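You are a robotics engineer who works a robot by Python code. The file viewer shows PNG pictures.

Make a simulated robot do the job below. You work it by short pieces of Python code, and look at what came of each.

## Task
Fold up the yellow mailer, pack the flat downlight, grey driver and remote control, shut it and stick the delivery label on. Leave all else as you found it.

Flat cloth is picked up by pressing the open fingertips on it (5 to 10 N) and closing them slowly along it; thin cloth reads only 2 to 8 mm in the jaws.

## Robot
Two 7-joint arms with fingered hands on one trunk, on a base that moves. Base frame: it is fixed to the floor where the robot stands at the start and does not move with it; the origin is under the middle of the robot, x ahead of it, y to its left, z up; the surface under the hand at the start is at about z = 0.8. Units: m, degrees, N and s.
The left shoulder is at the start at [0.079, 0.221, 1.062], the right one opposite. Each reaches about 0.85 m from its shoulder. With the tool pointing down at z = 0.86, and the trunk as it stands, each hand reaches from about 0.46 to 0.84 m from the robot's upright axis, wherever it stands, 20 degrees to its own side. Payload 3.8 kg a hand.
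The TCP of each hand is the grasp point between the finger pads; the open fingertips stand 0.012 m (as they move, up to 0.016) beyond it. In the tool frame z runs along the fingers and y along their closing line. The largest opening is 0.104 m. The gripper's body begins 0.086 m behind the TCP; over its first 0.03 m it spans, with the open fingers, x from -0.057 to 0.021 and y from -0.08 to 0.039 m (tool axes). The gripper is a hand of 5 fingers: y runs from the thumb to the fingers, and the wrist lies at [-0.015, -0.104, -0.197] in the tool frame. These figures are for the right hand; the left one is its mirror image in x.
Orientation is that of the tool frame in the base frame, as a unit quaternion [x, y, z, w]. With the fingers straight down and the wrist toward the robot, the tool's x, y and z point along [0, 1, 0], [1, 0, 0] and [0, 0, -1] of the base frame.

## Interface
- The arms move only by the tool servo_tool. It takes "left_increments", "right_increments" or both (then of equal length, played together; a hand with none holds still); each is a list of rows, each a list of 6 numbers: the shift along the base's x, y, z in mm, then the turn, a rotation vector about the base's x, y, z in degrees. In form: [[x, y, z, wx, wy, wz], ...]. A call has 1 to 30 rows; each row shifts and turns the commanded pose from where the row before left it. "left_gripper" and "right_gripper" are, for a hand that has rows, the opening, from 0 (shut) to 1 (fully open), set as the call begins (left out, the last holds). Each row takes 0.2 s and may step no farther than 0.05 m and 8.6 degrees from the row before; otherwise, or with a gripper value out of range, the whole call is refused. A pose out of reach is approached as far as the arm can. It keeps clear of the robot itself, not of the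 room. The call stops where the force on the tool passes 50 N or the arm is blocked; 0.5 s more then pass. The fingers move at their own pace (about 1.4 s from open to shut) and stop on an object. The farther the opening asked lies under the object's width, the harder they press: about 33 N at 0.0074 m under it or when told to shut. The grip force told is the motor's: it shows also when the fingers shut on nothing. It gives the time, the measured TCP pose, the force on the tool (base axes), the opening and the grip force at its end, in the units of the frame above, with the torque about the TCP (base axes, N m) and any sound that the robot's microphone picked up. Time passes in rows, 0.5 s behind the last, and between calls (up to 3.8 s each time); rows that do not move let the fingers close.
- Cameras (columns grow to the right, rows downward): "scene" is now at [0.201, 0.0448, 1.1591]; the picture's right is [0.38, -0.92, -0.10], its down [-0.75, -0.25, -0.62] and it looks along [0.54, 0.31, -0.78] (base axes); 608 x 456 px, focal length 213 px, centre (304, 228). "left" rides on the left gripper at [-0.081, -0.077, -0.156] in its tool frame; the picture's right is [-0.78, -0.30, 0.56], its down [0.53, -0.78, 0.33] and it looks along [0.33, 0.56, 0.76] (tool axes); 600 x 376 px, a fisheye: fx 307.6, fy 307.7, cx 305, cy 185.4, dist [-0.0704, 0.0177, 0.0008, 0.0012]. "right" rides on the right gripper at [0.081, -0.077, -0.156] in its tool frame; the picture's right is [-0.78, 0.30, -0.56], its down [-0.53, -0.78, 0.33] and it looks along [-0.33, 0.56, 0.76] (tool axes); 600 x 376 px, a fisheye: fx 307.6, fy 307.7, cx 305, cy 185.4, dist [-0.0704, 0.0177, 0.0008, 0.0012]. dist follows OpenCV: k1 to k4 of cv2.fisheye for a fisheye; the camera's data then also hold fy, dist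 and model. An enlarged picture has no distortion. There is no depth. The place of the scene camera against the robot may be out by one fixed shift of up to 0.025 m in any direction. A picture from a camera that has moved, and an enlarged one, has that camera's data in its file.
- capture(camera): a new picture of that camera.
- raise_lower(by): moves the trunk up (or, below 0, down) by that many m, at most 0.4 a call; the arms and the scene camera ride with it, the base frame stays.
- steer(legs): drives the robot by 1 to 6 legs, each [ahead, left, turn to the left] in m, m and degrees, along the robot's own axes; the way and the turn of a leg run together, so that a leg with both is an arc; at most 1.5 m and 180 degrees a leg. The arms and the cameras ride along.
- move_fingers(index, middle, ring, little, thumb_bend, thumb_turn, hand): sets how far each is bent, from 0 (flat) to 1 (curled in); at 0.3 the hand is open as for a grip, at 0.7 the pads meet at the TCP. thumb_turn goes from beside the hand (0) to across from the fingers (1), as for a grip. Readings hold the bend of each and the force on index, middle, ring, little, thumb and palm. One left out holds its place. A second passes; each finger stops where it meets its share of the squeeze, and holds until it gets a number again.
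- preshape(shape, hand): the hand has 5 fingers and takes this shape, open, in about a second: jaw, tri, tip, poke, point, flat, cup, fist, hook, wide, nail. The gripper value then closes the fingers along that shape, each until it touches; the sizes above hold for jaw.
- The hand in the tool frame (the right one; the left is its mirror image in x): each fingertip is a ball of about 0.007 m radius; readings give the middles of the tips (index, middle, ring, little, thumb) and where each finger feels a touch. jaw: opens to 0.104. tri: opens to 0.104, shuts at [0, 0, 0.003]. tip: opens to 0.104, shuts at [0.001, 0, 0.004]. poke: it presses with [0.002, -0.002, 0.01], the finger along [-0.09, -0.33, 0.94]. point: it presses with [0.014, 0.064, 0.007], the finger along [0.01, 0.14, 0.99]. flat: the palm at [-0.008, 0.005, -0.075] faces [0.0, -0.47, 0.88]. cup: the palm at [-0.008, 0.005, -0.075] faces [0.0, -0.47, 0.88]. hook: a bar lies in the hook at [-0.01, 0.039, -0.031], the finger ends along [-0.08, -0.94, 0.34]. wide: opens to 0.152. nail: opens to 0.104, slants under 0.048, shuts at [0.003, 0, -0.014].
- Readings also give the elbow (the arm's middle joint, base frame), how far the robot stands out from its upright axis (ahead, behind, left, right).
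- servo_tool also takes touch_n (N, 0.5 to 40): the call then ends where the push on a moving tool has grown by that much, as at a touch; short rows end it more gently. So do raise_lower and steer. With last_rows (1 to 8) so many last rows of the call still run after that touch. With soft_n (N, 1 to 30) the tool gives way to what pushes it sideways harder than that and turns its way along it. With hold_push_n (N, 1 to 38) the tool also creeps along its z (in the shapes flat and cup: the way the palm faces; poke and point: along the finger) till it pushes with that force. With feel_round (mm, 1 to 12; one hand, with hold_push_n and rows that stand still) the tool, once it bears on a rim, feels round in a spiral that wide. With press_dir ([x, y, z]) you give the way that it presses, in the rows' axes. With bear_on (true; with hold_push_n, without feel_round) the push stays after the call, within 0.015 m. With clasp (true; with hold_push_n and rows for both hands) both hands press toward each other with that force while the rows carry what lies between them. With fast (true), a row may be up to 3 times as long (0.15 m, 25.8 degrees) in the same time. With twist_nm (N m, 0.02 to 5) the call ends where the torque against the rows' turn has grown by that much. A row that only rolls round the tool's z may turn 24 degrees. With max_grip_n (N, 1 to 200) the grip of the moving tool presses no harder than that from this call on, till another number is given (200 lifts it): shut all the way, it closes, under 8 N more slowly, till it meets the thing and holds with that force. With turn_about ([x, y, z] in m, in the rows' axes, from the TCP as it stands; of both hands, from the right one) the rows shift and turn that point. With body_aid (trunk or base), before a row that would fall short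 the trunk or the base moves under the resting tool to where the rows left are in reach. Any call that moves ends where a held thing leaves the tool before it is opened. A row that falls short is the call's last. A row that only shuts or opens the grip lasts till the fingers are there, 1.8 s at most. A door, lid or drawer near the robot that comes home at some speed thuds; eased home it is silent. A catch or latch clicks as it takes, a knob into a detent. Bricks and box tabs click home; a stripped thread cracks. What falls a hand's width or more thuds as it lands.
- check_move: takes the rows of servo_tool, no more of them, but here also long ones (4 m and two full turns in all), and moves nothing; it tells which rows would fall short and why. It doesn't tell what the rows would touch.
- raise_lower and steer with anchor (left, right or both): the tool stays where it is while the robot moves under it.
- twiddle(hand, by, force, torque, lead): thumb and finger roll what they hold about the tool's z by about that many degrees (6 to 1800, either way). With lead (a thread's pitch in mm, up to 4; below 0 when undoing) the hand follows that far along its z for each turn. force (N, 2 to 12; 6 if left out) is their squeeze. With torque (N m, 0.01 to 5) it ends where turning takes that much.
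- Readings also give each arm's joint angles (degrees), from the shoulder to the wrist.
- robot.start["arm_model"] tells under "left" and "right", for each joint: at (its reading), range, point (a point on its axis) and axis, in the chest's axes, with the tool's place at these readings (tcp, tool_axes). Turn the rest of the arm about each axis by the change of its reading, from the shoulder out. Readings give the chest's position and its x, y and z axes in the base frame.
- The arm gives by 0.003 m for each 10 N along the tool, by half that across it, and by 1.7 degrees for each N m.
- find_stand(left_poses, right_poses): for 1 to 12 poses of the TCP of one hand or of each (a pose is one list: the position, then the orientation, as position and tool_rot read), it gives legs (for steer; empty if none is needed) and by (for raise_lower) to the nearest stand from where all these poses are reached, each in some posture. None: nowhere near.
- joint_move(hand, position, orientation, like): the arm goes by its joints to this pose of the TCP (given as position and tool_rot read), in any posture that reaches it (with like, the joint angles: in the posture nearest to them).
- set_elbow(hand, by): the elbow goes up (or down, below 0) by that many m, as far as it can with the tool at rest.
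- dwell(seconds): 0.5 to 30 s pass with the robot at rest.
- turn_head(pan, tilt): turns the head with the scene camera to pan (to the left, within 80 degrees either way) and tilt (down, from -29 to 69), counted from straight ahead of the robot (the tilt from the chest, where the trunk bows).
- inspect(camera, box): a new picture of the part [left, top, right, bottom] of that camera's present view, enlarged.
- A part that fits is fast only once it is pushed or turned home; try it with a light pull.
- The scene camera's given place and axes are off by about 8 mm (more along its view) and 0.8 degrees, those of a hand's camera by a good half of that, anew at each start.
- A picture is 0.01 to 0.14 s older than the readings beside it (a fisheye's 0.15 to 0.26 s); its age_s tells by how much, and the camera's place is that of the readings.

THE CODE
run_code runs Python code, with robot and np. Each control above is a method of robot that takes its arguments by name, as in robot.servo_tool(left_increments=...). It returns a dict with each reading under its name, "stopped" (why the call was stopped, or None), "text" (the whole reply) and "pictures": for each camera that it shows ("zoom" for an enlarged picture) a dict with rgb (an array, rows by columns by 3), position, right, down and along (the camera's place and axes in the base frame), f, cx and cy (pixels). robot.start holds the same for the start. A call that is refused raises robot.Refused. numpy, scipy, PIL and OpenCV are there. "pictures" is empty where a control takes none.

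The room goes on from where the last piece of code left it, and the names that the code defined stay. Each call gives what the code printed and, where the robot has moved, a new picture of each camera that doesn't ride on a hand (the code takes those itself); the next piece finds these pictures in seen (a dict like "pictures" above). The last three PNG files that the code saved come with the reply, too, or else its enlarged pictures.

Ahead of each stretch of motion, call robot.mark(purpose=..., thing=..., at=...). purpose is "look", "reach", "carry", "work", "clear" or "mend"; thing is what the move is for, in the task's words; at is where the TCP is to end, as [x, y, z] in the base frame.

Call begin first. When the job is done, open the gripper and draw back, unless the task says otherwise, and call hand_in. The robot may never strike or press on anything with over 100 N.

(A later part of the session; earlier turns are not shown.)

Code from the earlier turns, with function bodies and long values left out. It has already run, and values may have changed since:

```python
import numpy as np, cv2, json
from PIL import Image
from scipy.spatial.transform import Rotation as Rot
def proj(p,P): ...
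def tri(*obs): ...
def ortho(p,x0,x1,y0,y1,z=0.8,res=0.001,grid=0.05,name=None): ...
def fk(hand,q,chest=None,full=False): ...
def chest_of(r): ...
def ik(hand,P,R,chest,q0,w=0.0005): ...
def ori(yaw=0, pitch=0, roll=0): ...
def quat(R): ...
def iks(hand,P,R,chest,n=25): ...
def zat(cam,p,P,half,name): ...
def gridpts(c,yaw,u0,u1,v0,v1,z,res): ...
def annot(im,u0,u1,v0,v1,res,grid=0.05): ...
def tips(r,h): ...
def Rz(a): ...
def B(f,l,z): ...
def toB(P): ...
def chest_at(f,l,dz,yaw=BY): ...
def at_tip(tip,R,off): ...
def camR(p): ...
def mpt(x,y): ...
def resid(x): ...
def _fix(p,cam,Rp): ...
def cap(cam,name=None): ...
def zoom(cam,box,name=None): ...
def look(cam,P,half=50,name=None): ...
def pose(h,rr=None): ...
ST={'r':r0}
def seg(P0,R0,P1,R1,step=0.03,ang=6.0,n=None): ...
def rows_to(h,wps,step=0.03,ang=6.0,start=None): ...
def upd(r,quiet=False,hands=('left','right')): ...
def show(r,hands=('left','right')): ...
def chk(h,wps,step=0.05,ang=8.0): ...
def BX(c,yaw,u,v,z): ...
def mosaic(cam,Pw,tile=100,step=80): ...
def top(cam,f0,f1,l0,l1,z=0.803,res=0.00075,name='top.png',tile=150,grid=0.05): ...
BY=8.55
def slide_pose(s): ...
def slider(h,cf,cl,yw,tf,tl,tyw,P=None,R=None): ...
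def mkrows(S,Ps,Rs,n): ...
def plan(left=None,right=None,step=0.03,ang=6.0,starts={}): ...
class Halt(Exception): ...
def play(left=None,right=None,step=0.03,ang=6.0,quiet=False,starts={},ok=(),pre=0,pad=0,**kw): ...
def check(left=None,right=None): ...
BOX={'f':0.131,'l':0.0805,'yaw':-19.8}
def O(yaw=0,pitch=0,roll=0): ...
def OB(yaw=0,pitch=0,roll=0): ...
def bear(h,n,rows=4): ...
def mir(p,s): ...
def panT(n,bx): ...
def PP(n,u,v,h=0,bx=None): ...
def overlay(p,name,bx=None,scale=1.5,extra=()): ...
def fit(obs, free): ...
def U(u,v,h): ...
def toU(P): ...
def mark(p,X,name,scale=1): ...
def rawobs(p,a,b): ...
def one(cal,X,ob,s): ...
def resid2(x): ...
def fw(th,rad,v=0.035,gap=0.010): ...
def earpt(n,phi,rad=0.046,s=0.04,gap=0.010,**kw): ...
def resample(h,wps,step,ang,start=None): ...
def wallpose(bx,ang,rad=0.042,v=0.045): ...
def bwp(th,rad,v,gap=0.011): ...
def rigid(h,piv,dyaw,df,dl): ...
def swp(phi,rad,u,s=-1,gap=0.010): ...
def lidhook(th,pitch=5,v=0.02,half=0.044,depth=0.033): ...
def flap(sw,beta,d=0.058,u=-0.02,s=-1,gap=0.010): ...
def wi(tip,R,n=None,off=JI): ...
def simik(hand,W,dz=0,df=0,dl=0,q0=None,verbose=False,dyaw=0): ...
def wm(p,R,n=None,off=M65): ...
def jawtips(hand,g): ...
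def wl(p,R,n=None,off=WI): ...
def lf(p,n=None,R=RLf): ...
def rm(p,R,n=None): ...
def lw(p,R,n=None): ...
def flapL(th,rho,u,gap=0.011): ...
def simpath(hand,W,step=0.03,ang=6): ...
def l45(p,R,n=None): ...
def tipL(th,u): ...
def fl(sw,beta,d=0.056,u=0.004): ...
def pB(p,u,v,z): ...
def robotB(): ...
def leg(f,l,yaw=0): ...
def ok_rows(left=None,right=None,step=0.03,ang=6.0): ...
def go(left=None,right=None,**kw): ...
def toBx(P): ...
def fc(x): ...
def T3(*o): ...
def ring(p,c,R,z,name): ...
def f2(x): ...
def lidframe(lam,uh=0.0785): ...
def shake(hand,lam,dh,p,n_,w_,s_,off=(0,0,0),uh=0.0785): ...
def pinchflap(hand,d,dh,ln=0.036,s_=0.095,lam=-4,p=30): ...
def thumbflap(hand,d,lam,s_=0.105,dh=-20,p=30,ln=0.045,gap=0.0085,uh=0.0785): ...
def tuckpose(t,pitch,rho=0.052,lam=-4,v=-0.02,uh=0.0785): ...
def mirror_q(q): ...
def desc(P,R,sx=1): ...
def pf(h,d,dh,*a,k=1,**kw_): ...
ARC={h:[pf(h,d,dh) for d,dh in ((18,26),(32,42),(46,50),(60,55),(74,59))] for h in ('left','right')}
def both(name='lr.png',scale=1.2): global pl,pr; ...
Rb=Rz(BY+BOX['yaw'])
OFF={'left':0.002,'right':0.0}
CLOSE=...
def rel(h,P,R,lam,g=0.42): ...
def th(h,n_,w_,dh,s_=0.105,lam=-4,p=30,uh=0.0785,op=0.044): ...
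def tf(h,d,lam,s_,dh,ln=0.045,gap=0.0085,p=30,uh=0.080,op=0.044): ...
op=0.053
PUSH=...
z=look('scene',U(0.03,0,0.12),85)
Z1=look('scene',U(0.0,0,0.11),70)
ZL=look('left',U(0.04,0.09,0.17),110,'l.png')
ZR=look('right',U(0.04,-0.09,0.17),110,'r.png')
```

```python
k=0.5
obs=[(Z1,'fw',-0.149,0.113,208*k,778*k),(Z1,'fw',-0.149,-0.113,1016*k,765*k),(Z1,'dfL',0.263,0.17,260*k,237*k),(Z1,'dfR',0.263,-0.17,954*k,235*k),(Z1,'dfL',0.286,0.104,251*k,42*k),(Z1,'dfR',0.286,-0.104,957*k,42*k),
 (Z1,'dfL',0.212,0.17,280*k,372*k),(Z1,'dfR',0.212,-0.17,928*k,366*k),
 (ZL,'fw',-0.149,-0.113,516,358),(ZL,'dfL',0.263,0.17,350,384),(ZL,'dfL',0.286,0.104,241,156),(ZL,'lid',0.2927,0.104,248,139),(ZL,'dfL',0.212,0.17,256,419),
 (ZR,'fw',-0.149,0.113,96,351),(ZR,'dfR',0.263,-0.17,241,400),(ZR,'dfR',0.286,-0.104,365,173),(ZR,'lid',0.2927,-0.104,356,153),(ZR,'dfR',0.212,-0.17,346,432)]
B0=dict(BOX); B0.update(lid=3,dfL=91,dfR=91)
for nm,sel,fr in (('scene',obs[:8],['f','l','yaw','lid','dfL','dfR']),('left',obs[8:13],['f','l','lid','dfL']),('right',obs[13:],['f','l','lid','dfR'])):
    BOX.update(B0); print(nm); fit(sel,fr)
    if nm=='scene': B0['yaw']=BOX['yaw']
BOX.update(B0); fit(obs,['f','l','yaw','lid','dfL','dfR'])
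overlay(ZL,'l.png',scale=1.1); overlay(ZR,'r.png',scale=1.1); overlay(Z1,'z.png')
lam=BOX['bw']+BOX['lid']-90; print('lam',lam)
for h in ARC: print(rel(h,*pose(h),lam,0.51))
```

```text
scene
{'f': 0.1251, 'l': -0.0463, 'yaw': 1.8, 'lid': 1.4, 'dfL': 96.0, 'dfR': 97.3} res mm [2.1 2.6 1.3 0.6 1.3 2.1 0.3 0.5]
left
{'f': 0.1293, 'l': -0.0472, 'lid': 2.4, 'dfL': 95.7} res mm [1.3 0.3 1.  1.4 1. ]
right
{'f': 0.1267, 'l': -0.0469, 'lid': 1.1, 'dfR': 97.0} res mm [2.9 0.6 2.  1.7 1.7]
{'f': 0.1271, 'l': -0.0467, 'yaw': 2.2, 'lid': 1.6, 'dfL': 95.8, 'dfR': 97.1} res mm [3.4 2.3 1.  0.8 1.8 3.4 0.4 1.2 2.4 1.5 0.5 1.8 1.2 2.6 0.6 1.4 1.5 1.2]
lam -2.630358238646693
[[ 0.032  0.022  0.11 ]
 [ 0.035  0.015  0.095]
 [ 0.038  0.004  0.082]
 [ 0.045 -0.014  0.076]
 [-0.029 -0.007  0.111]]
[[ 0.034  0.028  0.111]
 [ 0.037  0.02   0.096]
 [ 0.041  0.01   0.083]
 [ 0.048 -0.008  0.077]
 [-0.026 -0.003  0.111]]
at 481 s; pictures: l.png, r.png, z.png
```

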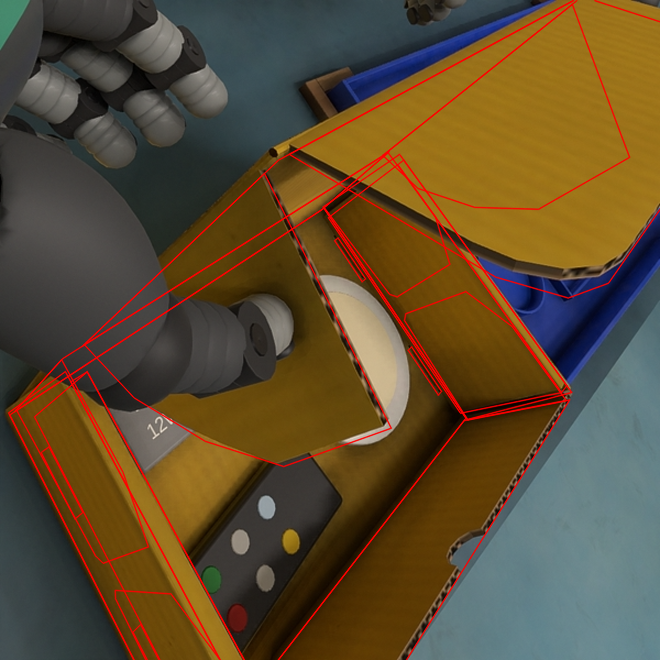

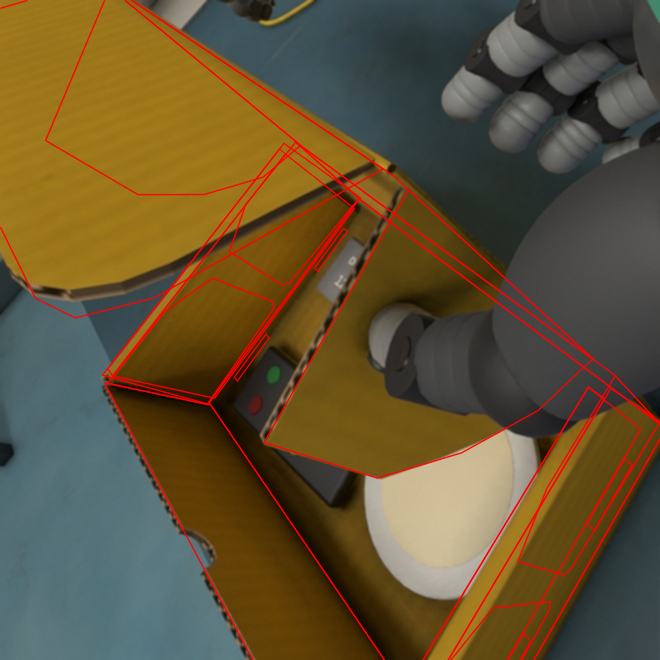

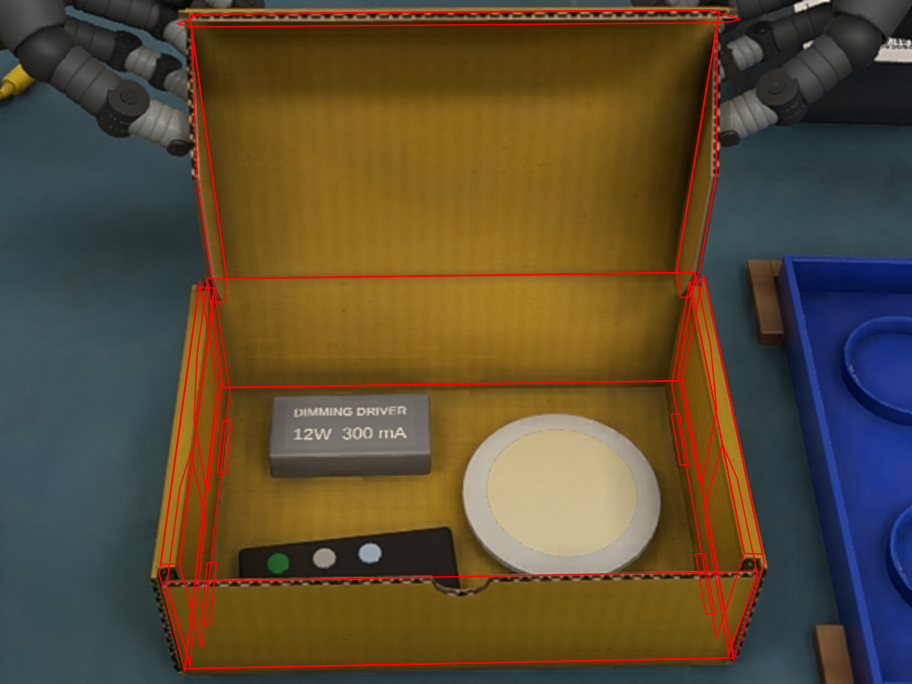

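```python
BOX['l']+=0.001; Rb=Rz(BY+BOX['yaw']); OFF={'left':0.001,'right':0.0}
op=0.040
C1={h:[tf(h,96,lam,s_,-23,0.042,op=op)+(n_,) for lam,s_,n_ in ((-5,0.105,3),(4,0.1035,3),(13,0.102,3),(23,0.1005,3))] for h in ARC}
robot.mark(purpose='work',thing='lid of the yellow mailer',at=[float(x) for x in C1['right'][-1][0]])
r=go(left=C1['left'],right=C1['right'],left_gripper=op/0.152,right_gripper=op/0.104,pad=2)
BOX['lid']=23+90-BOX['bw']
z=look('scene',U(0.0,0,0.11),80); overlay(z,'z.png',scale=1.5)
both()
```

```text
t 484.3 stopped: None
  left B [0.1503 0.0543 0.9617] z [-0.08 -0.8  -0.59] y [ 0.86 -0.36  0.36] F [0.1 2.2 2.8] w 0.0313 ff [1.3, 0.0, 0.0, 0.0, 1.9, 0.1] q [22, 39, -23, 92, 108, -47, -21]
  right B [ 0.1562 -0.1432  0.9632] z [-0.15  0.79 -0.59] y [0.83 0.42 0.36] F [ 0.7 -1.6  1. ] w 0.0331 ff [1.5, 0.1, 0.1, 0.1, 2.0, 0.0] q [30, 42, -33, 87, 116, -47, -25]
  > left joints allow a turn about the tool's z of: [90.0, -200.0]
  > right joints allow a turn about the tool's z of: [190.0, -80.0]
at 484 s; pictures: scene, z.png, lr.png
```

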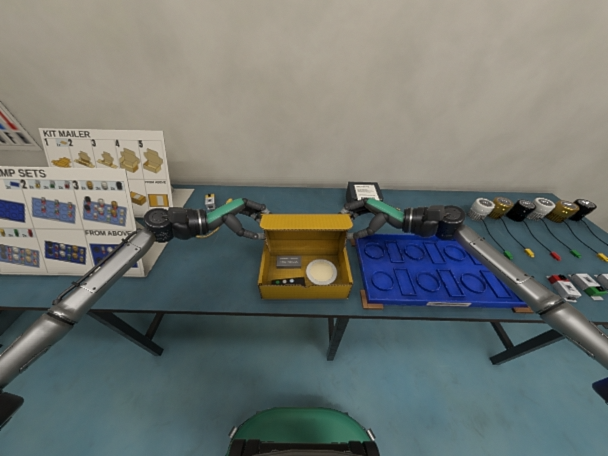

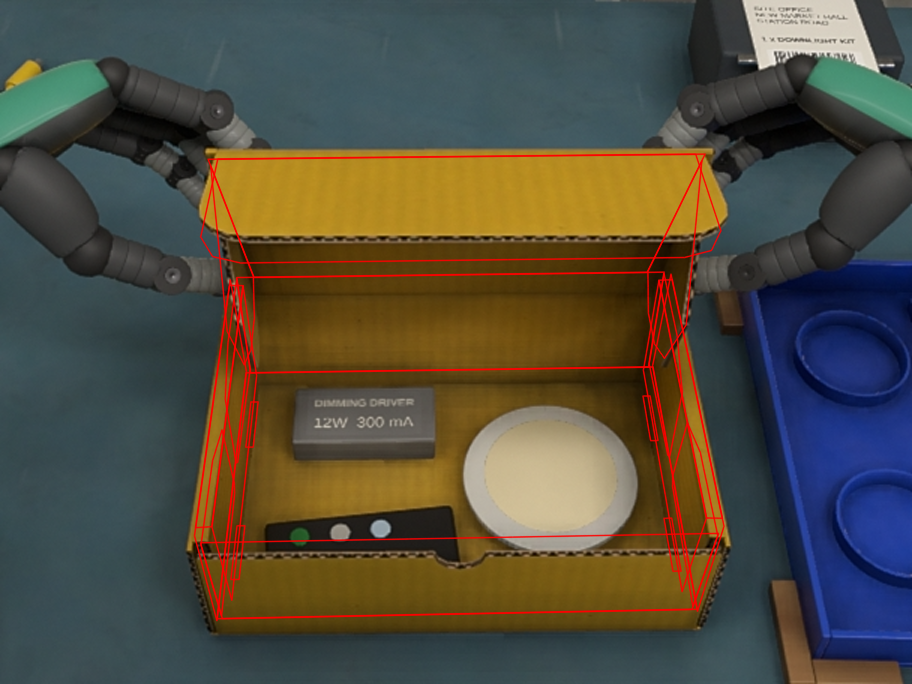

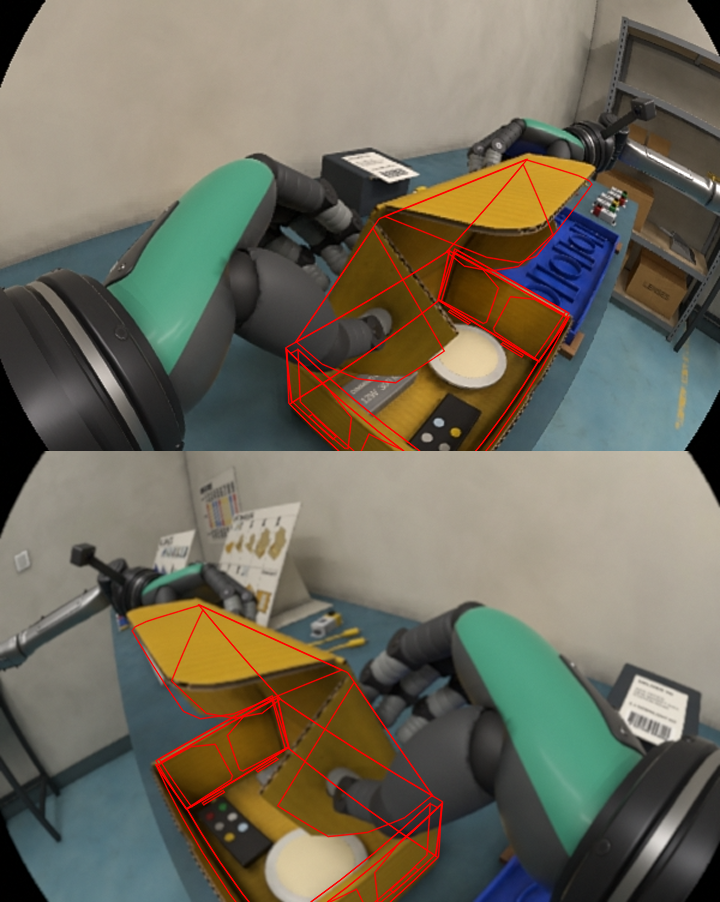

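```python
print(r['left_fingertips'],r['right_fingertips'],r['left_bend'],r['right_bend'])
Z1=look('scene',U(-0.01,0,0.11),66); Image.fromarray(Z1['rgb']).resize((1216,912),Image.BICUBIC).save('z.png')
ZL=look('left',U(0.0,0.08,0.12),130,'l.png'); ZR=look('right',U(0.0,-0.08,0.12),130,'r.png')
```

```text
[[-0.0066, 0.0244, 0.0035], [0.0111, 0.0226, 0.0034], [0.0261, 0.0172, -0.0004], [0.042, 0.0203, -0.0121], [0.0005, -0.0207, 0.0024]] [[0.0058, 0.0244, 0.0038], [-0.0112, 0.023, 0.0035], [-0.0269, 0.0186, -0.0006], [-0.0429, 0.0221, -0.0116], [0.0004, -0.0225, 0.0032]] [0.57, 0.59, 0.63, 0.62, 0.57, 1.0] [0.57, 0.58, 0.61, 0.61, 0.57, 1.0]
at 484 s; pictures: z.png, l.png, r.png
```

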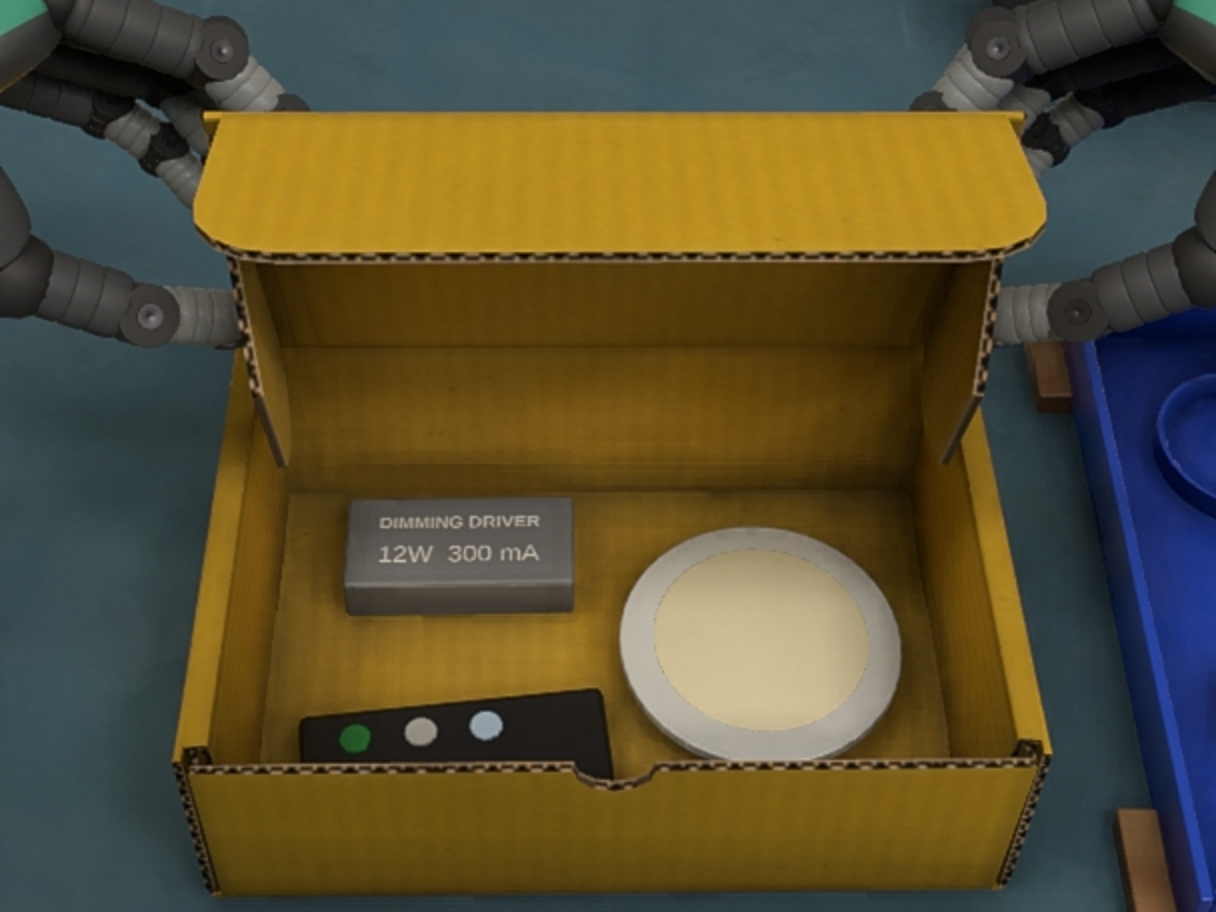

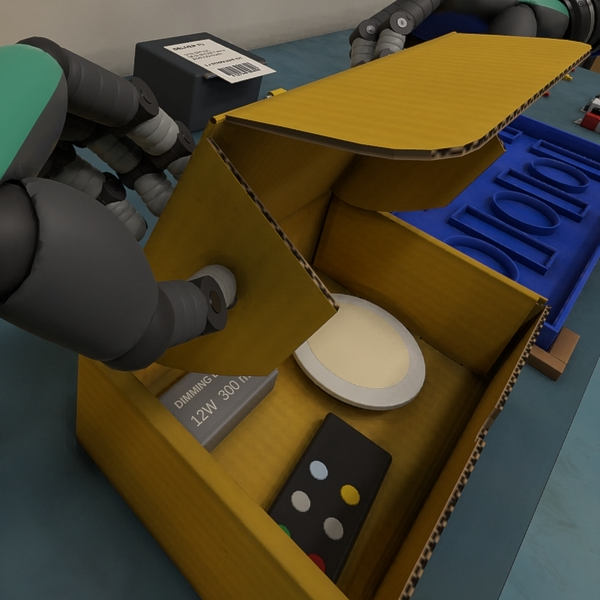

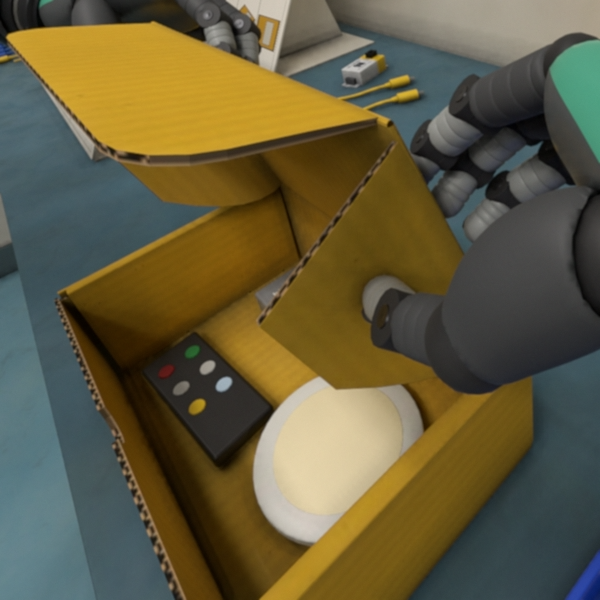

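```python
k=0.5
obs=[(Z1,'fw',-0.149,0.113,180*k,770*k),(Z1,'fw',-0.149,-0.113,1046*k,765*k),(Z1,'dfL',0.263,0.17,257*k,396*k),(Z1,'dfR',0.263,-0.17,978*k,396*k),
 (Z1,'dfL',0.212,0.17,282*k,465*k),(Z1,'dfR',0.212,-0.17,946*k,462*k),(Z1,'lid',0.148,0.104,284*k,346*k),(Z1,'lid',0.148,-0.104,922*k,346*k),(Z1,'tuck',0.361,0.083,262*k,259*k),(Z1,'tuck',0.361,-0.083,976*k,257*k),
 (ZL,'fw',-0.149,-0.113,548,309),(ZL,'dfL',0.263,0.17,338,309),(ZL,'dfL',0.286,0.104,208,138),(ZL,'lid',0.2927,0.104,214,120),(ZL,'dfL',0.212,0.17,266,376),(ZL,'tuck',0.361,0.083,434,154),
 (ZR,'fw',-0.149,0.113,57,300),(ZR,'dfR',0.263,-0.17,260,323),(ZR,'dfR',0.286,-0.104,394,144),(ZR,'lid',0.2927,-0.104,388,124),(ZR,'dfR',0.212,-0.17,336,388),(ZR,'tuck',0.361,-0.083,146,160)]
BOX.update(f=0.116,lid=18)
fit(obs,['f','l','yaw','bw','lid','dfL','dfR','tuck'])
overlay(ZL,'l.png',scale=1.1); overlay(ZR,'r.png',scale=1.1); overlay(Z1,'z.png')
lam=BOX['bw']+BOX['lid']-90; print('lam',lam, 'hinge',toU(PP('lid',0.148,0)))
def rel2(h,lam,uh):
    T=tips(ST['r'],h); H,n,rr,vv=lidframe(lam,uh); sg=1 if h=='right' else -1
    return np.array([[(X-H)@n,(X-H)@vv*sg+0.104,(X-H)@rr] for X in T]).round(4)
for h in ARC: print(rel2(h,lam,toU(PP('lid',0.148,0))[0]))
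```

```text
{'f': 0.1192, 'l': -0.0463, 'yaw': 1.5, 'bw': 88.3, 'lid': 19.5, 'dfL': 100.7, 'dfR': 98.7, 'tuck': 61.6} res mm [1.9 3.2 2.8 3.1 2.2 1.8 2.4 2.9 1.8 0.8 3.8 0.2 2.  1.  1.  7.6 3.  0.5 2.  0.8 0.4 6. ]
lam 17.856307235026506 hinge [0.0766 0.     0.0735]
[[ 0.0054  0.0193  0.1013]
 [ 0.0085  0.0104  0.0863]
 [ 0.0086 -0.0016  0.0751]
 [ 0.019  -0.0172  0.0681]
 [-0.034  -0.0019  0.092 ]]
[[ 0.0063  0.0216  0.1016]
 [ 0.0099  0.0131  0.0873]
 [ 0.0115  0.0009  0.0758]
 [ 0.0224 -0.0137  0.0683]
 [-0.0347 -0.0002  0.0935]]
at 484 s; pictures: l.png, r.png, z.png
```

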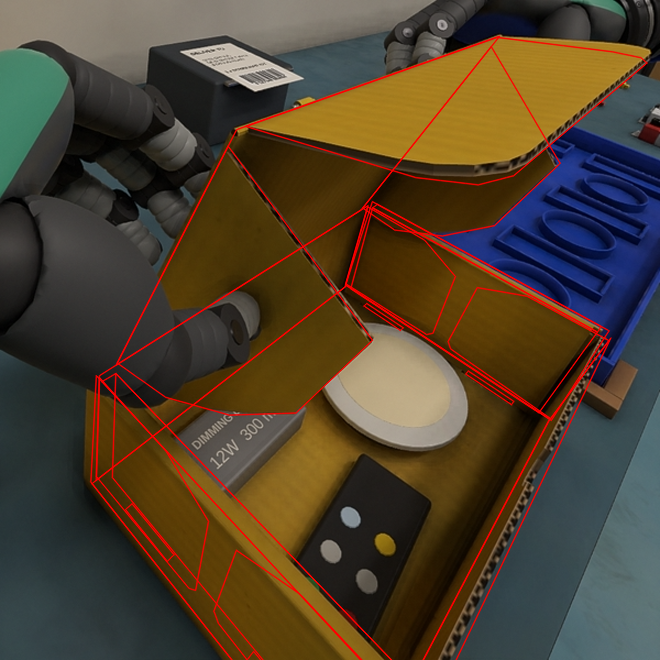

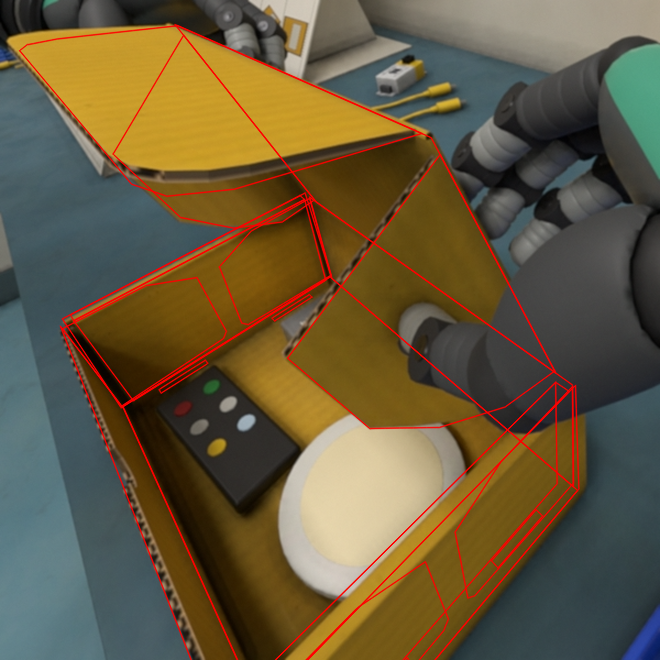

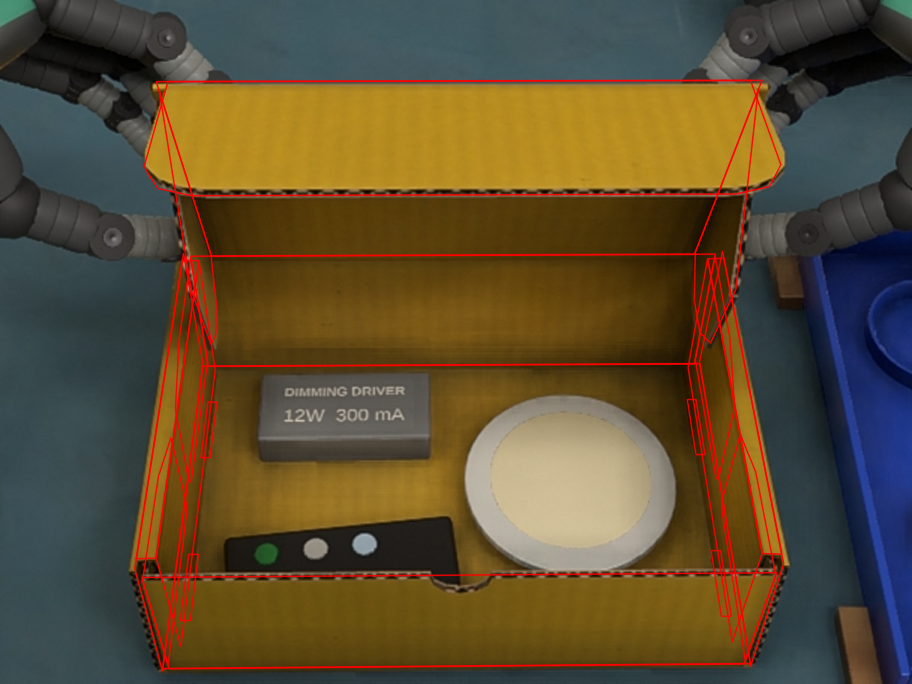

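```python
Rb=Rz(BY+BOX['yaw'])
def swing(P,R,lam0,lam1,ds=0,uh=0.0766,hh=0.0735):
    H=U(uh,0,hh); D=Rot.from_rotvec(-np.radians(lam1-lam0)*Rb[:,1]).as_matrix()
    return H+D@(P-H)+lidframe(lam1)[2]*ds, D@R
C2={h:[swing(*pose(h),17.9,l1,ds)+(3,) for l1,ds in ((27,-0.0015),(36,-0.002),(46,-0.002),(55,-0.002))] for h in ARC}
for h in ARC: print(desc(*C2[h][-1][:2],1 if h=='right' else -1))
robot.mark(purpose='work',thing='lid of the yellow mailer',at=[float(x) for x in C2['right'][-1][0]])
r=go(left=C2['left'],right=C2['right'],pad=2)
BOX['lid']=55+90-BOX['bw']
z=look('scene',U(0.0,0,0.09),80); overlay(z,'z.png',scale=1.5)
both()
```

```text
[-0.007  0.1    0.114] z [ 0.27 -0.8  -0.53] y [ 0.46 -0.38  0.8 ] wrist [-0.096  0.304  0.131] cam [-0.153  0.217  0.157]
[-0.008 -0.098  0.116] z [ 0.26  0.79 -0.55] y [0.46 0.4  0.79] wrist [-0.093 -0.303  0.138] cam [-0.152 -0.216  0.162]
t 487.4 stopped: None
  left B [0.1084 0.0538 0.9177] z [ 0.29 -0.79 -0.53] y [ 0.47 -0.37  0.8 ] F [-0.3  2.9  1.9] w 0.0325 ff [1.0, 0.0, 0.1, 0.0, 2.1, 0.1] q [2, 24, -7, 94, 119, -51, -79]
  right B [ 0.1133 -0.1443  0.9201] z [ 0.24  0.8  -0.55] y [0.45 0.41 0.79] F [ 0.  -1.8  1.7] w 0.0347 ff [0.6, 0.0, 0.0, 0.1, 2.0, 0.0] q [6, 30, -14, 91, 125, -50, -81]
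  > left joints allow a turn about the tool's z of: [130.0, -30.0]
  > right joints allow a turn about the tool's z of: [40.0, -130.0]
at 487 s; pictures: scene, z.png, lr.png
```

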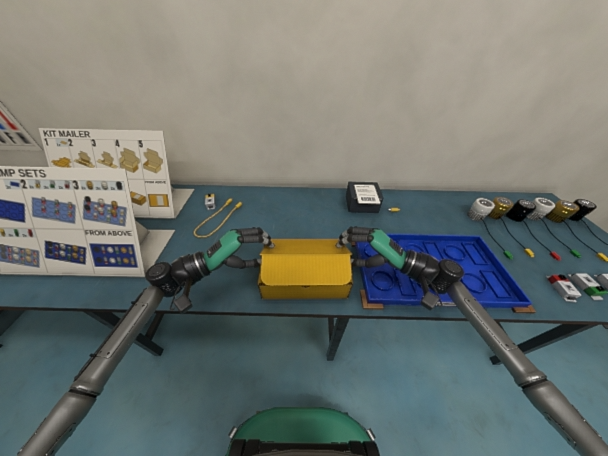

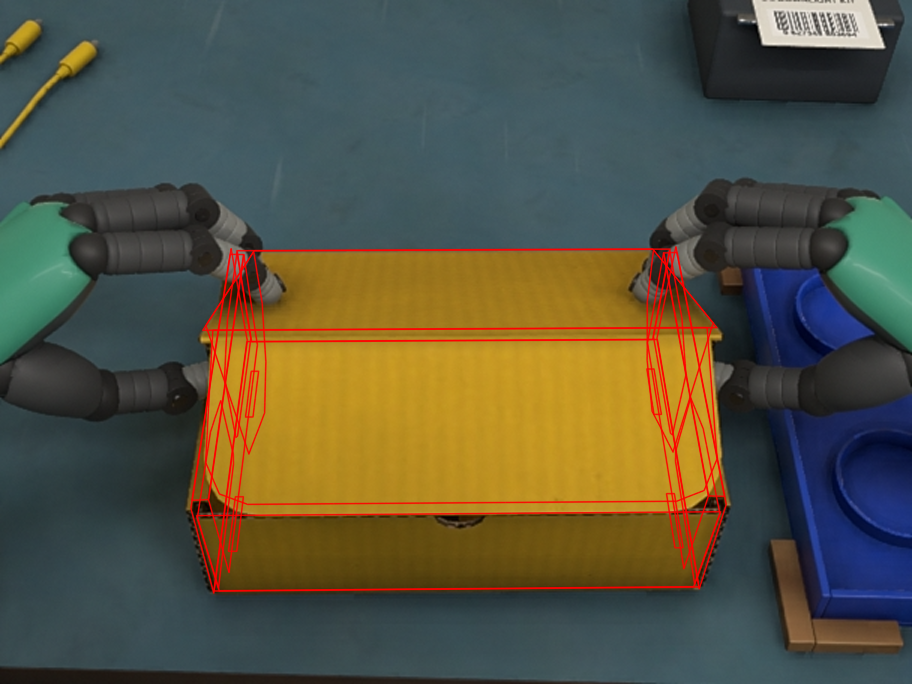

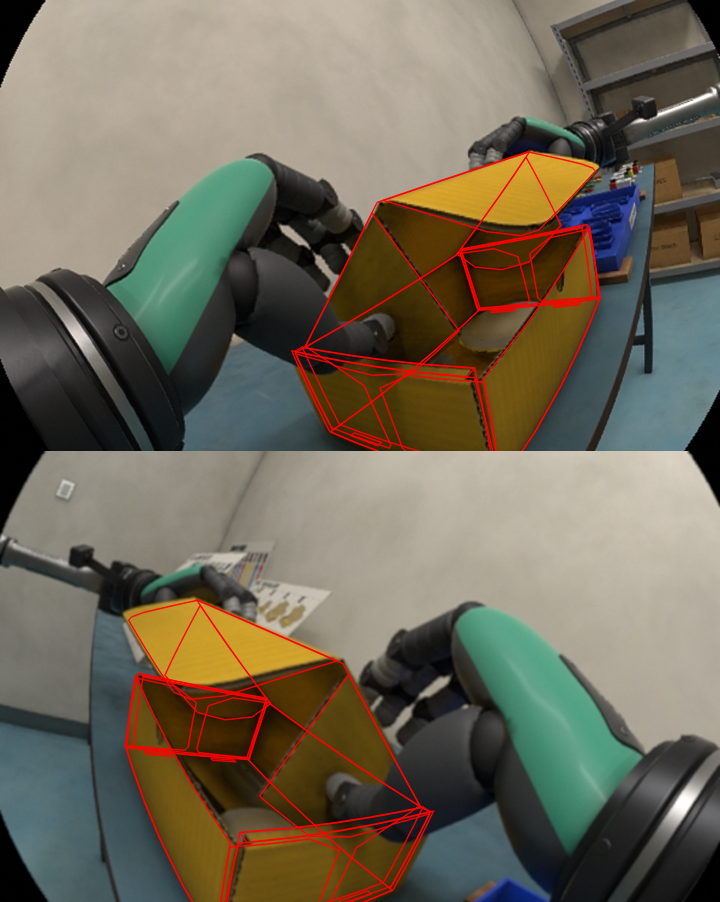

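```python
ZL=look('left',U(-0.04,0.08,0.10),110,'l.png'); ZR=look('right',U(-0.04,-0.08,0.10),110,'r.png')
for h in ARC: print(h,toU(tips(ST['r'],h)).round(4))
def corner(lam,t,rho,op,v=0.012,gapF=0.0085,gapT=0.0085,uh=0.0766,hh=0.0735,yaw=0):
    e=np.radians(90-lam); a=np.radians(90-lam-t)
    rl=np.array([-np.cos(e),np.sin(e)]); nl=np.array([np.sin(e),np.cos(e)]); C=np.array([uh,hh])+0.1447*rl
    rt=np.array([-np.cos(a),np.sin(a)]); nt=np.array([np.sin(a),np.cos(a)])
    T=C+rho*rt+gapT*nt; D=(op+0.0145)*np.cos(np.radians(yaw))
    dn=(C+gapF*nl-T)@nl; F=T+dn*nl-np.sqrt(D*D-dn*dn)*rl
    p=np.degrees(np.arctan2(*(F-T)[::-1])); R=O(0,p)@Rot.from_euler('z',-yaw,degrees=True).as_matrix()
    P=U(T[0],v,T[1])-R@np.array([0,-(op+0.0145)/2,0.003])
    corner.info=dict(T=T.round(4),F=F.round(4),pitch=round(p,1),sF=round((C-F)@rl,4),tip=(C+0.068*rt).round(4))
    return P,R
for a in ((57,61,0.048),(57,80,0.047),(57,95,0.046),(57,106,0.045),(63,106,0.044),(69,105,0.040)):
    W=corner(*a,0.052); o=simik('right',[W],q0=[35,55,-60,130,-11,-63,75]); print(a,corner.info,o.round(0).astype(int)[0])
```

```text
left [[-0.0017  0.0852  0.134 ]
 [ 0.013   0.094   0.1284]
 [ 0.0216  0.1062  0.1217]
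 [ 0.0333  0.1217  0.1262]
 [-0.0187  0.1068  0.0934]]
right [[-0.002  -0.0827  0.1347]
 [ 0.0134 -0.0905  0.1314]
 [ 0.0228 -0.1031  0.125 ]
 [ 0.0346 -0.1188  0.1291]
 [-0.0195 -0.1053  0.0958]]
(57, 61, 0.048) {'T': array([-0.0911,  0.1373]), 'F': array([-0.0259,  0.1502]), 'pitch': np.float64(11.2), 'sF': np.float64(0.017), 'tip': array([-0.1048,  0.1204])} [ 41  23 -66 123   0 -97  68   0   0]
(57, 80, 0.047) {'T': array([-0.083 ,  0.1237]), 'F': array([-0.0207,  0.1468]), 'pitch': np.float64(20.3), 'sF': np.float64(0.0232), 'tip': array([-0.0911,  0.1026])} [ 37  25 -70 123 -13 -91  70   0   0]
(57, 95, 0.046) {'T': array([-0.0739,  0.1157]), 'F': array([-0.0126,  0.1416]), 'pitch': np.float64(22.9), 'sF': np.float64(0.0328), 'tip': array([-0.0767,  0.0923])} [ 36  25 -70 121 -17 -88  71   0   0]
(57, 106, 0.045) {'T': array([-0.066 ,  0.1118]), 'F': array([-0.0041,  0.1361]), 'pitch': np.float64(21.4), 'sF': np.float64(0.0429), 'tip': array([-0.0646,  0.0873])} [ 37  25 -70 119 -15 -87  71   0   0]
(63, 106, 0.044) {'T': array([-0.0691,  0.0976]), 'F': array([-0.0093,  0.1268]), 'pitch': np.float64(26.0), 'sF': np.float64(0.0439), 'tip': array([-0.0653,  0.0724])} [ 34  25 -72 119 -23 -84  73   0   0]
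(69, 105, 0.04) {'T': array([-0.0711,  0.0865]), 'F': array([-0.0118,  0.1165]), 'pitch': np.float64(26.9), 'sF': np.float64(0.0467), 'tip': array([-0.0656,  0.0577])} [ 32  26 -73 118 -26 -83  75   0   0]
at 487 s; pictures: l.png, r.png
```

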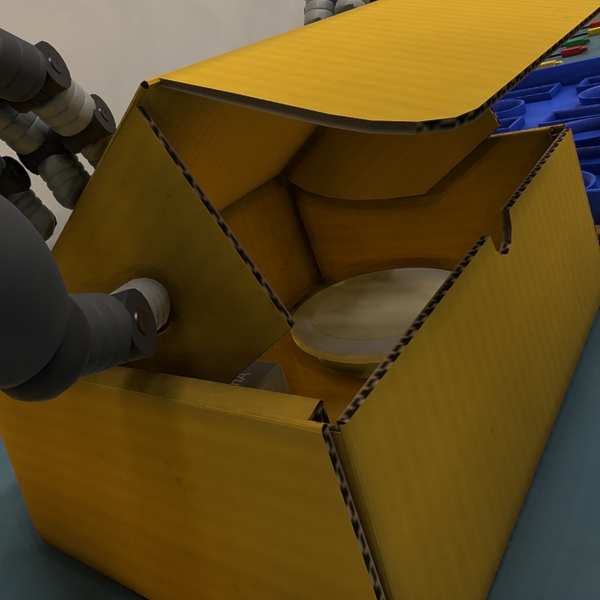

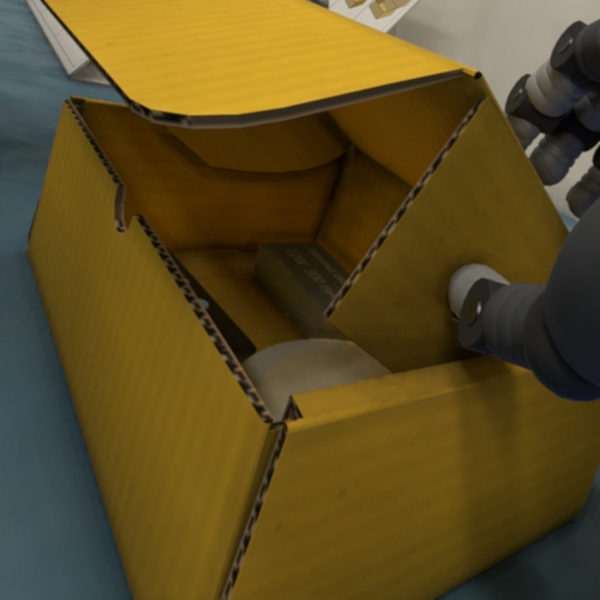

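```python
opL,opR=0.049,0.052
def thumb_to(h,X,op):
    P,R=pose(h); return X-R@np.array([0,-(op+0.0145)/2,0.003]),R
ML=thumb_to('left',U(-0.026,0.1125,0.0855),opL); MR=thumb_to('right',U(-0.027,-0.115,0.088),opR)
for h,M,o_ in (('left',ML,opL),('right',MR,opR)):
    print(rel(h,*M,56,o_/0.104))
A=corner(57,61,0.048,opR,gapF=0.012,gapT=0.012)
WR=[MR,(MR[0]+Rb@np.array([0,-0.035,0.02]),MR[1]),(U(-0.03,-0.16,0.17),O(0,12,35)),(U(-0.058,-0.07,0.195),O(0,10,8)),(A[0]+np.array([0,0,0.03]),A[1]),A]
W=simpath('right',WR); o=simik('right',W)
for (P,R),q in zip(W,o): print(q.round(0).astype(int),toU(P).round(3))
check(right=WR)
```

```text
[[ 0.009  0.019  0.104]
 [ 0.013  0.011  0.09 ]
 [ 0.019  0.001  0.077]
 [ 0.027 -0.018  0.072]
 [-0.048 -0.008  0.095]]
[[ 0.012  0.019  0.107]
 [ 0.017  0.012  0.092]
 [ 0.023  0.001  0.08 ]
 [ 0.032 -0.017  0.074]
 [-0.047 -0.011  0.098]]
[  5  33 -11  93 127 -52 -80   0   0] [-0.013 -0.123  0.127]
[  4  36 -10  95 128 -50 -76   0   0] [-0.013 -0.14   0.137]
[  1  39 -10 100 126 -43 -69   0   0] [-0.015 -0.142  0.141]
[ -1  43 -11 105 124 -35 -62   0   0] [-0.017 -0.144  0.144]
[ -2  48 -13 109 121 -27 -52   0   0] [-0.018 -0.146  0.148]
[ -2  56 -18 113 119 -17 -42   0   0] [-0.02  -0.148  0.151]
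[  7  68 -32 117 119  -5 -30   0   0] [-0.022 -0.15   0.154]
[ 35  77 -63 121 143   5 -42   0   0] [-0.024 -0.152  0.158]
[ 58  80 -85 124 164  11 -55   0   0] [-0.025 -0.154  0.161]
[ 104   77 -132  127  164   18  -44    0    0] [-0.027 -0.157  0.164]
[ 118   73 -147  128  164   22  -36    3    2] [-0.029 -0.159  0.168]
[ 117   72 -147  130  164   27  -34    9    6] [-0.032 -0.153  0.172]
[ 116   67 -147  133  164   35  -36   13   10] [-0.038 -0.134  0.177]
[ 116   63 -147  136  164   44  -38   17   13] [-0.044 -0.114  0.183]
[ 115   58 -147  138  164   51  -41   23   17] [-0.051 -0.094  0.188]
[ 115   54 -147  140  164   58  -43   29   21] [-0.057 -0.074  0.194]
[   6   -1  -29  134  164   91 -157    0    0] [-0.059 -0.047  0.191]
[   7   -2  -36  130  157   91 -154    0    0] [-0.06  -0.017  0.186]
[   9   -4  -42  126  151   90 -151    0    0] [-0.061  0.012  0.181]
[   6   -2  -42  124  150   86 -148    0    0] [-0.061  0.012  0.151]
every row is in reach
at 487 s; pictures: scene
```

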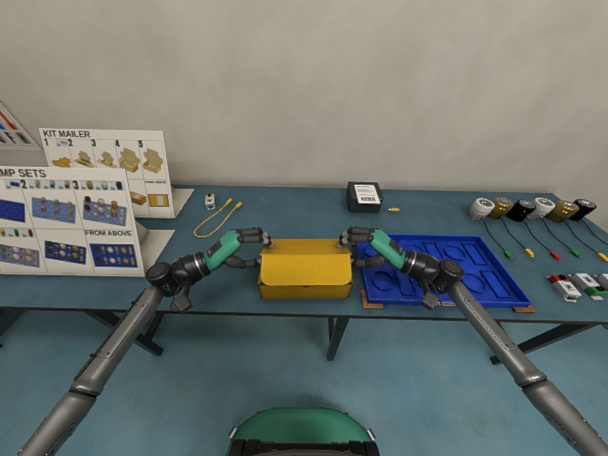

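```python
ch=chest_of(ST['r'])
qa=np.array([4,36,-10,95,128,-50,-76.]); qb=np.array([42,28,-66,126,0,-95,68.])
Rs=[]
for t in np.linspace(0,1,7):
    q=qa+(qb-qa)*t; P,R=fk('right',q,ch); Rs.append(R); print(q.round(0).astype(int),desc(P,R))
for cand in ([(U(-0.015,-0.175,0.16),O(35,-14,40)@np.eye(3))],):
    pass
def score(WR,vb=False):
    W=simpath('right',WR,0.03,7.5); o=simik('right',W)
    if vb:
        for (P,R),q in zip(W,o): print(q.round(0).astype(int),desc(P,R))
    return len(W),o[:,5].max().round(0),np.abs(np.diff(o[:,:7],axis=0)).max().round(0),o[:,3].max().round(0),o[:,7].max().round(1),o[-1,:7].round(0)
for i in (1,2,3):
  for j in (3,4,5):
    if j<=i: continue
    WR=[MR,(MR[0]+Rb@np.array([0,-0.035,0.015]),MR[1]),(U(-0.02,-0.165,0.165),Rs[i]),(U(-0.05,-0.09,0.195),Rs[j]),(A[0]+np.array([0,0,0.03]),A[1]),A]
    print(i,j,score(WR))
```

```text
[  4  36 -10  95 128 -50 -76] [-0.012 -0.14   0.14 ] z [ 0.26  0.79 -0.56] y [0.49 0.39 0.78] wrist [-0.102 -0.342  0.165] cam [-0.158 -0.254  0.19 ]
[ 10  35 -19 100 107 -58 -52] [-0.063 -0.064  0.118] z [-0.08  0.7  -0.71] y [0.5  0.65 0.57] wrist [-0.088 -0.273  0.194] cam [-0.16  -0.197  0.218]
[ 17  33 -29 105  85 -65 -28] [-0.102 -0.028  0.093] z [-0.28  0.45 -0.84] y [0.51 0.82 0.27] wrist [-0.087 -0.208  0.225] cam [-0.163 -0.133  0.242]
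[ 23  32 -38 110  64 -72  -4] [-0.116 -0.017  0.076] z [-0.34  0.2  -0.92] y [ 0.59  0.81 -0.04] wrist [-0.1   -0.148  0.256] cam [-0.169 -0.065  0.254]
[ 29  31 -47 116  43 -80  20] [-0.106 -0.017  0.076] z [-0.26  0.02 -0.97] y [ 0.76  0.62 -0.19] wrist [-0.125 -0.096  0.284] cam [-0.172 -0.004  0.256]
[ 36  29 -57 121  21 -88  44] [-0.08  -0.016  0.102] z [-0.07 -0.05 -1.  ] y [ 0.94  0.32 -0.08] wrist [-0.16  -0.055  0.307] cam [-0.168  0.043  0.262]
[ 42  28 -66 126   0 -95  68] [-0.053 -0.011  0.157] z [ 0.24 -0.   -0.97] y [ 0.97 -0.    0.24] wrist [-0.201 -0.025  0.324] cam [-0.165  0.071  0.29 ]
1 3 (19, np.float64(-52.0), np.float64(12.0), np.float64(129.0), np.float64(0.0), array([ 42.,  24., -69., 124.,  -2., -97.,  69.]))
1 4 (19, np.float64(-52.0), np.float64(13.0), np.float64(128.0), np.float64(0.0), array([ 45.,  25., -71., 124.,   0., -97.,  72.]))
1 5 (18, np.float64(-47.0), np.float64(16.0), np.float64(128.0), np.float64(0.0), array([ 42.,  24., -68., 124.,  -2., -97.,  69.]))
2 3 (20, np.float64(-52.0), np.float64(12.0), np.float64(129.0), np.float64(0.0), array([ 42.,  24., -69., 124.,  -2., -97.,  69.]))
2 4 (20, np.float64(-52.0), np.float64(12.0), np.float64(128.0), np.float64(0.0), array([ 46.,  25., -71., 124.,   1., -97.,  72.]))
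2 5 (19, np.float64(-52.0), np.float64(13.0), np.float64(128.0), np.float64(0.0), array([ 44.,  25., -70., 124.,  -0., -97.,  71.]))
3 4 (20, np.float64(-50.0), np.float64(13.0), np.float64(128.0), np.float64(0.0), array([ 46.,  25., -71., 124.,   1., -97.,  72.]))
3 5 (19, np.float64(-50.0), np.float64(12.0), np.float64(128.0), np.float64(0.0), array([ 45.,  25., -71., 124.,   0., -97.,  72.]))
at 487 s; pictures: none, as the robot has not moved
```

```python
robot.mark(purpose='work',thing='left wall and lid of the yellow mailer (hold)',at=[float(x) for x in ML[0]])
r=go(left=[ML+(3,)],right=[MR+(3,)],left_gripper=opL/0.152,right_gripper=opR/0.104)
r=upd(robot.servo_tool(left_increments=[[0]*6]*4,hold_push_n=8,press_dir=[0,0,-1],bear_on=True))
for h in ARC: print(h,toU(tips(r,h)).round(4))
print(r['left_touch'])
z=look('scene',U(0.0,0,0.09),80); overlay(z,'z.png',scale=1.5)
both()
```

```text
t 488.6 stopped: None
  left B [0.1053 0.0555 0.9153] z [ 0.29 -0.79 -0.53] y [ 0.47 -0.37  0.8 ] F [0.2 0.5 0.6] w 0.0504 ff [0.6, 0.0, 0.0, 0.0, 0.8, 0.0] q [1, 24, -6, 94, 119, -52, -79]
  right B [ 0.1096 -0.1509  0.9173] z [ 0.24  0.8  -0.55] y [0.45 0.41 0.79] F [ 0.2 -0.3  0.4] w 0.0529 ff [0.1, 0.0, 0.0, 0.0, 0.0, 0.0] q [5, 30, -13, 92, 126, -51, -81]
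  > left joints allow a turn about the tool's z of: [130.0, -40.0]
  > right joints allow a turn about the tool's z of: [40.0, -120.0]
t 489.9 stopped: None
  left B [0.1036 0.0561 0.9105] z [ 0.29 -0.79 -0.53] y [ 0.47 -0.37  0.81] F [0.3 1.1 3.6] w 0.0377 ff [1.7, 0.3, 0.1, 0.0, 1.1, 0.0] q [1, 24, -6, 93, 120, -52, -80]
  right B [ 0.1093 -0.151   0.9172] z [ 0.24  0.8  -0.55] y [0.45 0.41 0.8 ] F [-0.7  0.4  0.5] w 0.0522 ff [0.0, 0.0, 0.0, 0.0, 0.0, 0.0] q [5, 30, -13, 92, 126, -51, -81]
  > left joints allow a turn about the tool's z of: [130.0, -40.0]
left [[-0.0034  0.0864  0.1307]
 [ 0.0091  0.0948  0.1237]
 [ 0.0206  0.1059  0.1184]
 [ 0.0316  0.1225  0.1229]
 [-0.0226  0.1103  0.0857]]
right [[-0.0012 -0.0853  0.1393]
 [ 0.0129 -0.0939  0.1355]
 [ 0.0265 -0.1047  0.1329]
 [ 0.0364 -0.12    0.137 ]
 [-0.0281 -0.1152  0.0854]]
[[-0.0084, 0.024, 0.0066], None, None, None, [-0.0025, -0.0241, 0.0097]]
at 490 s; pictures: scene, z.png, lr.png
```

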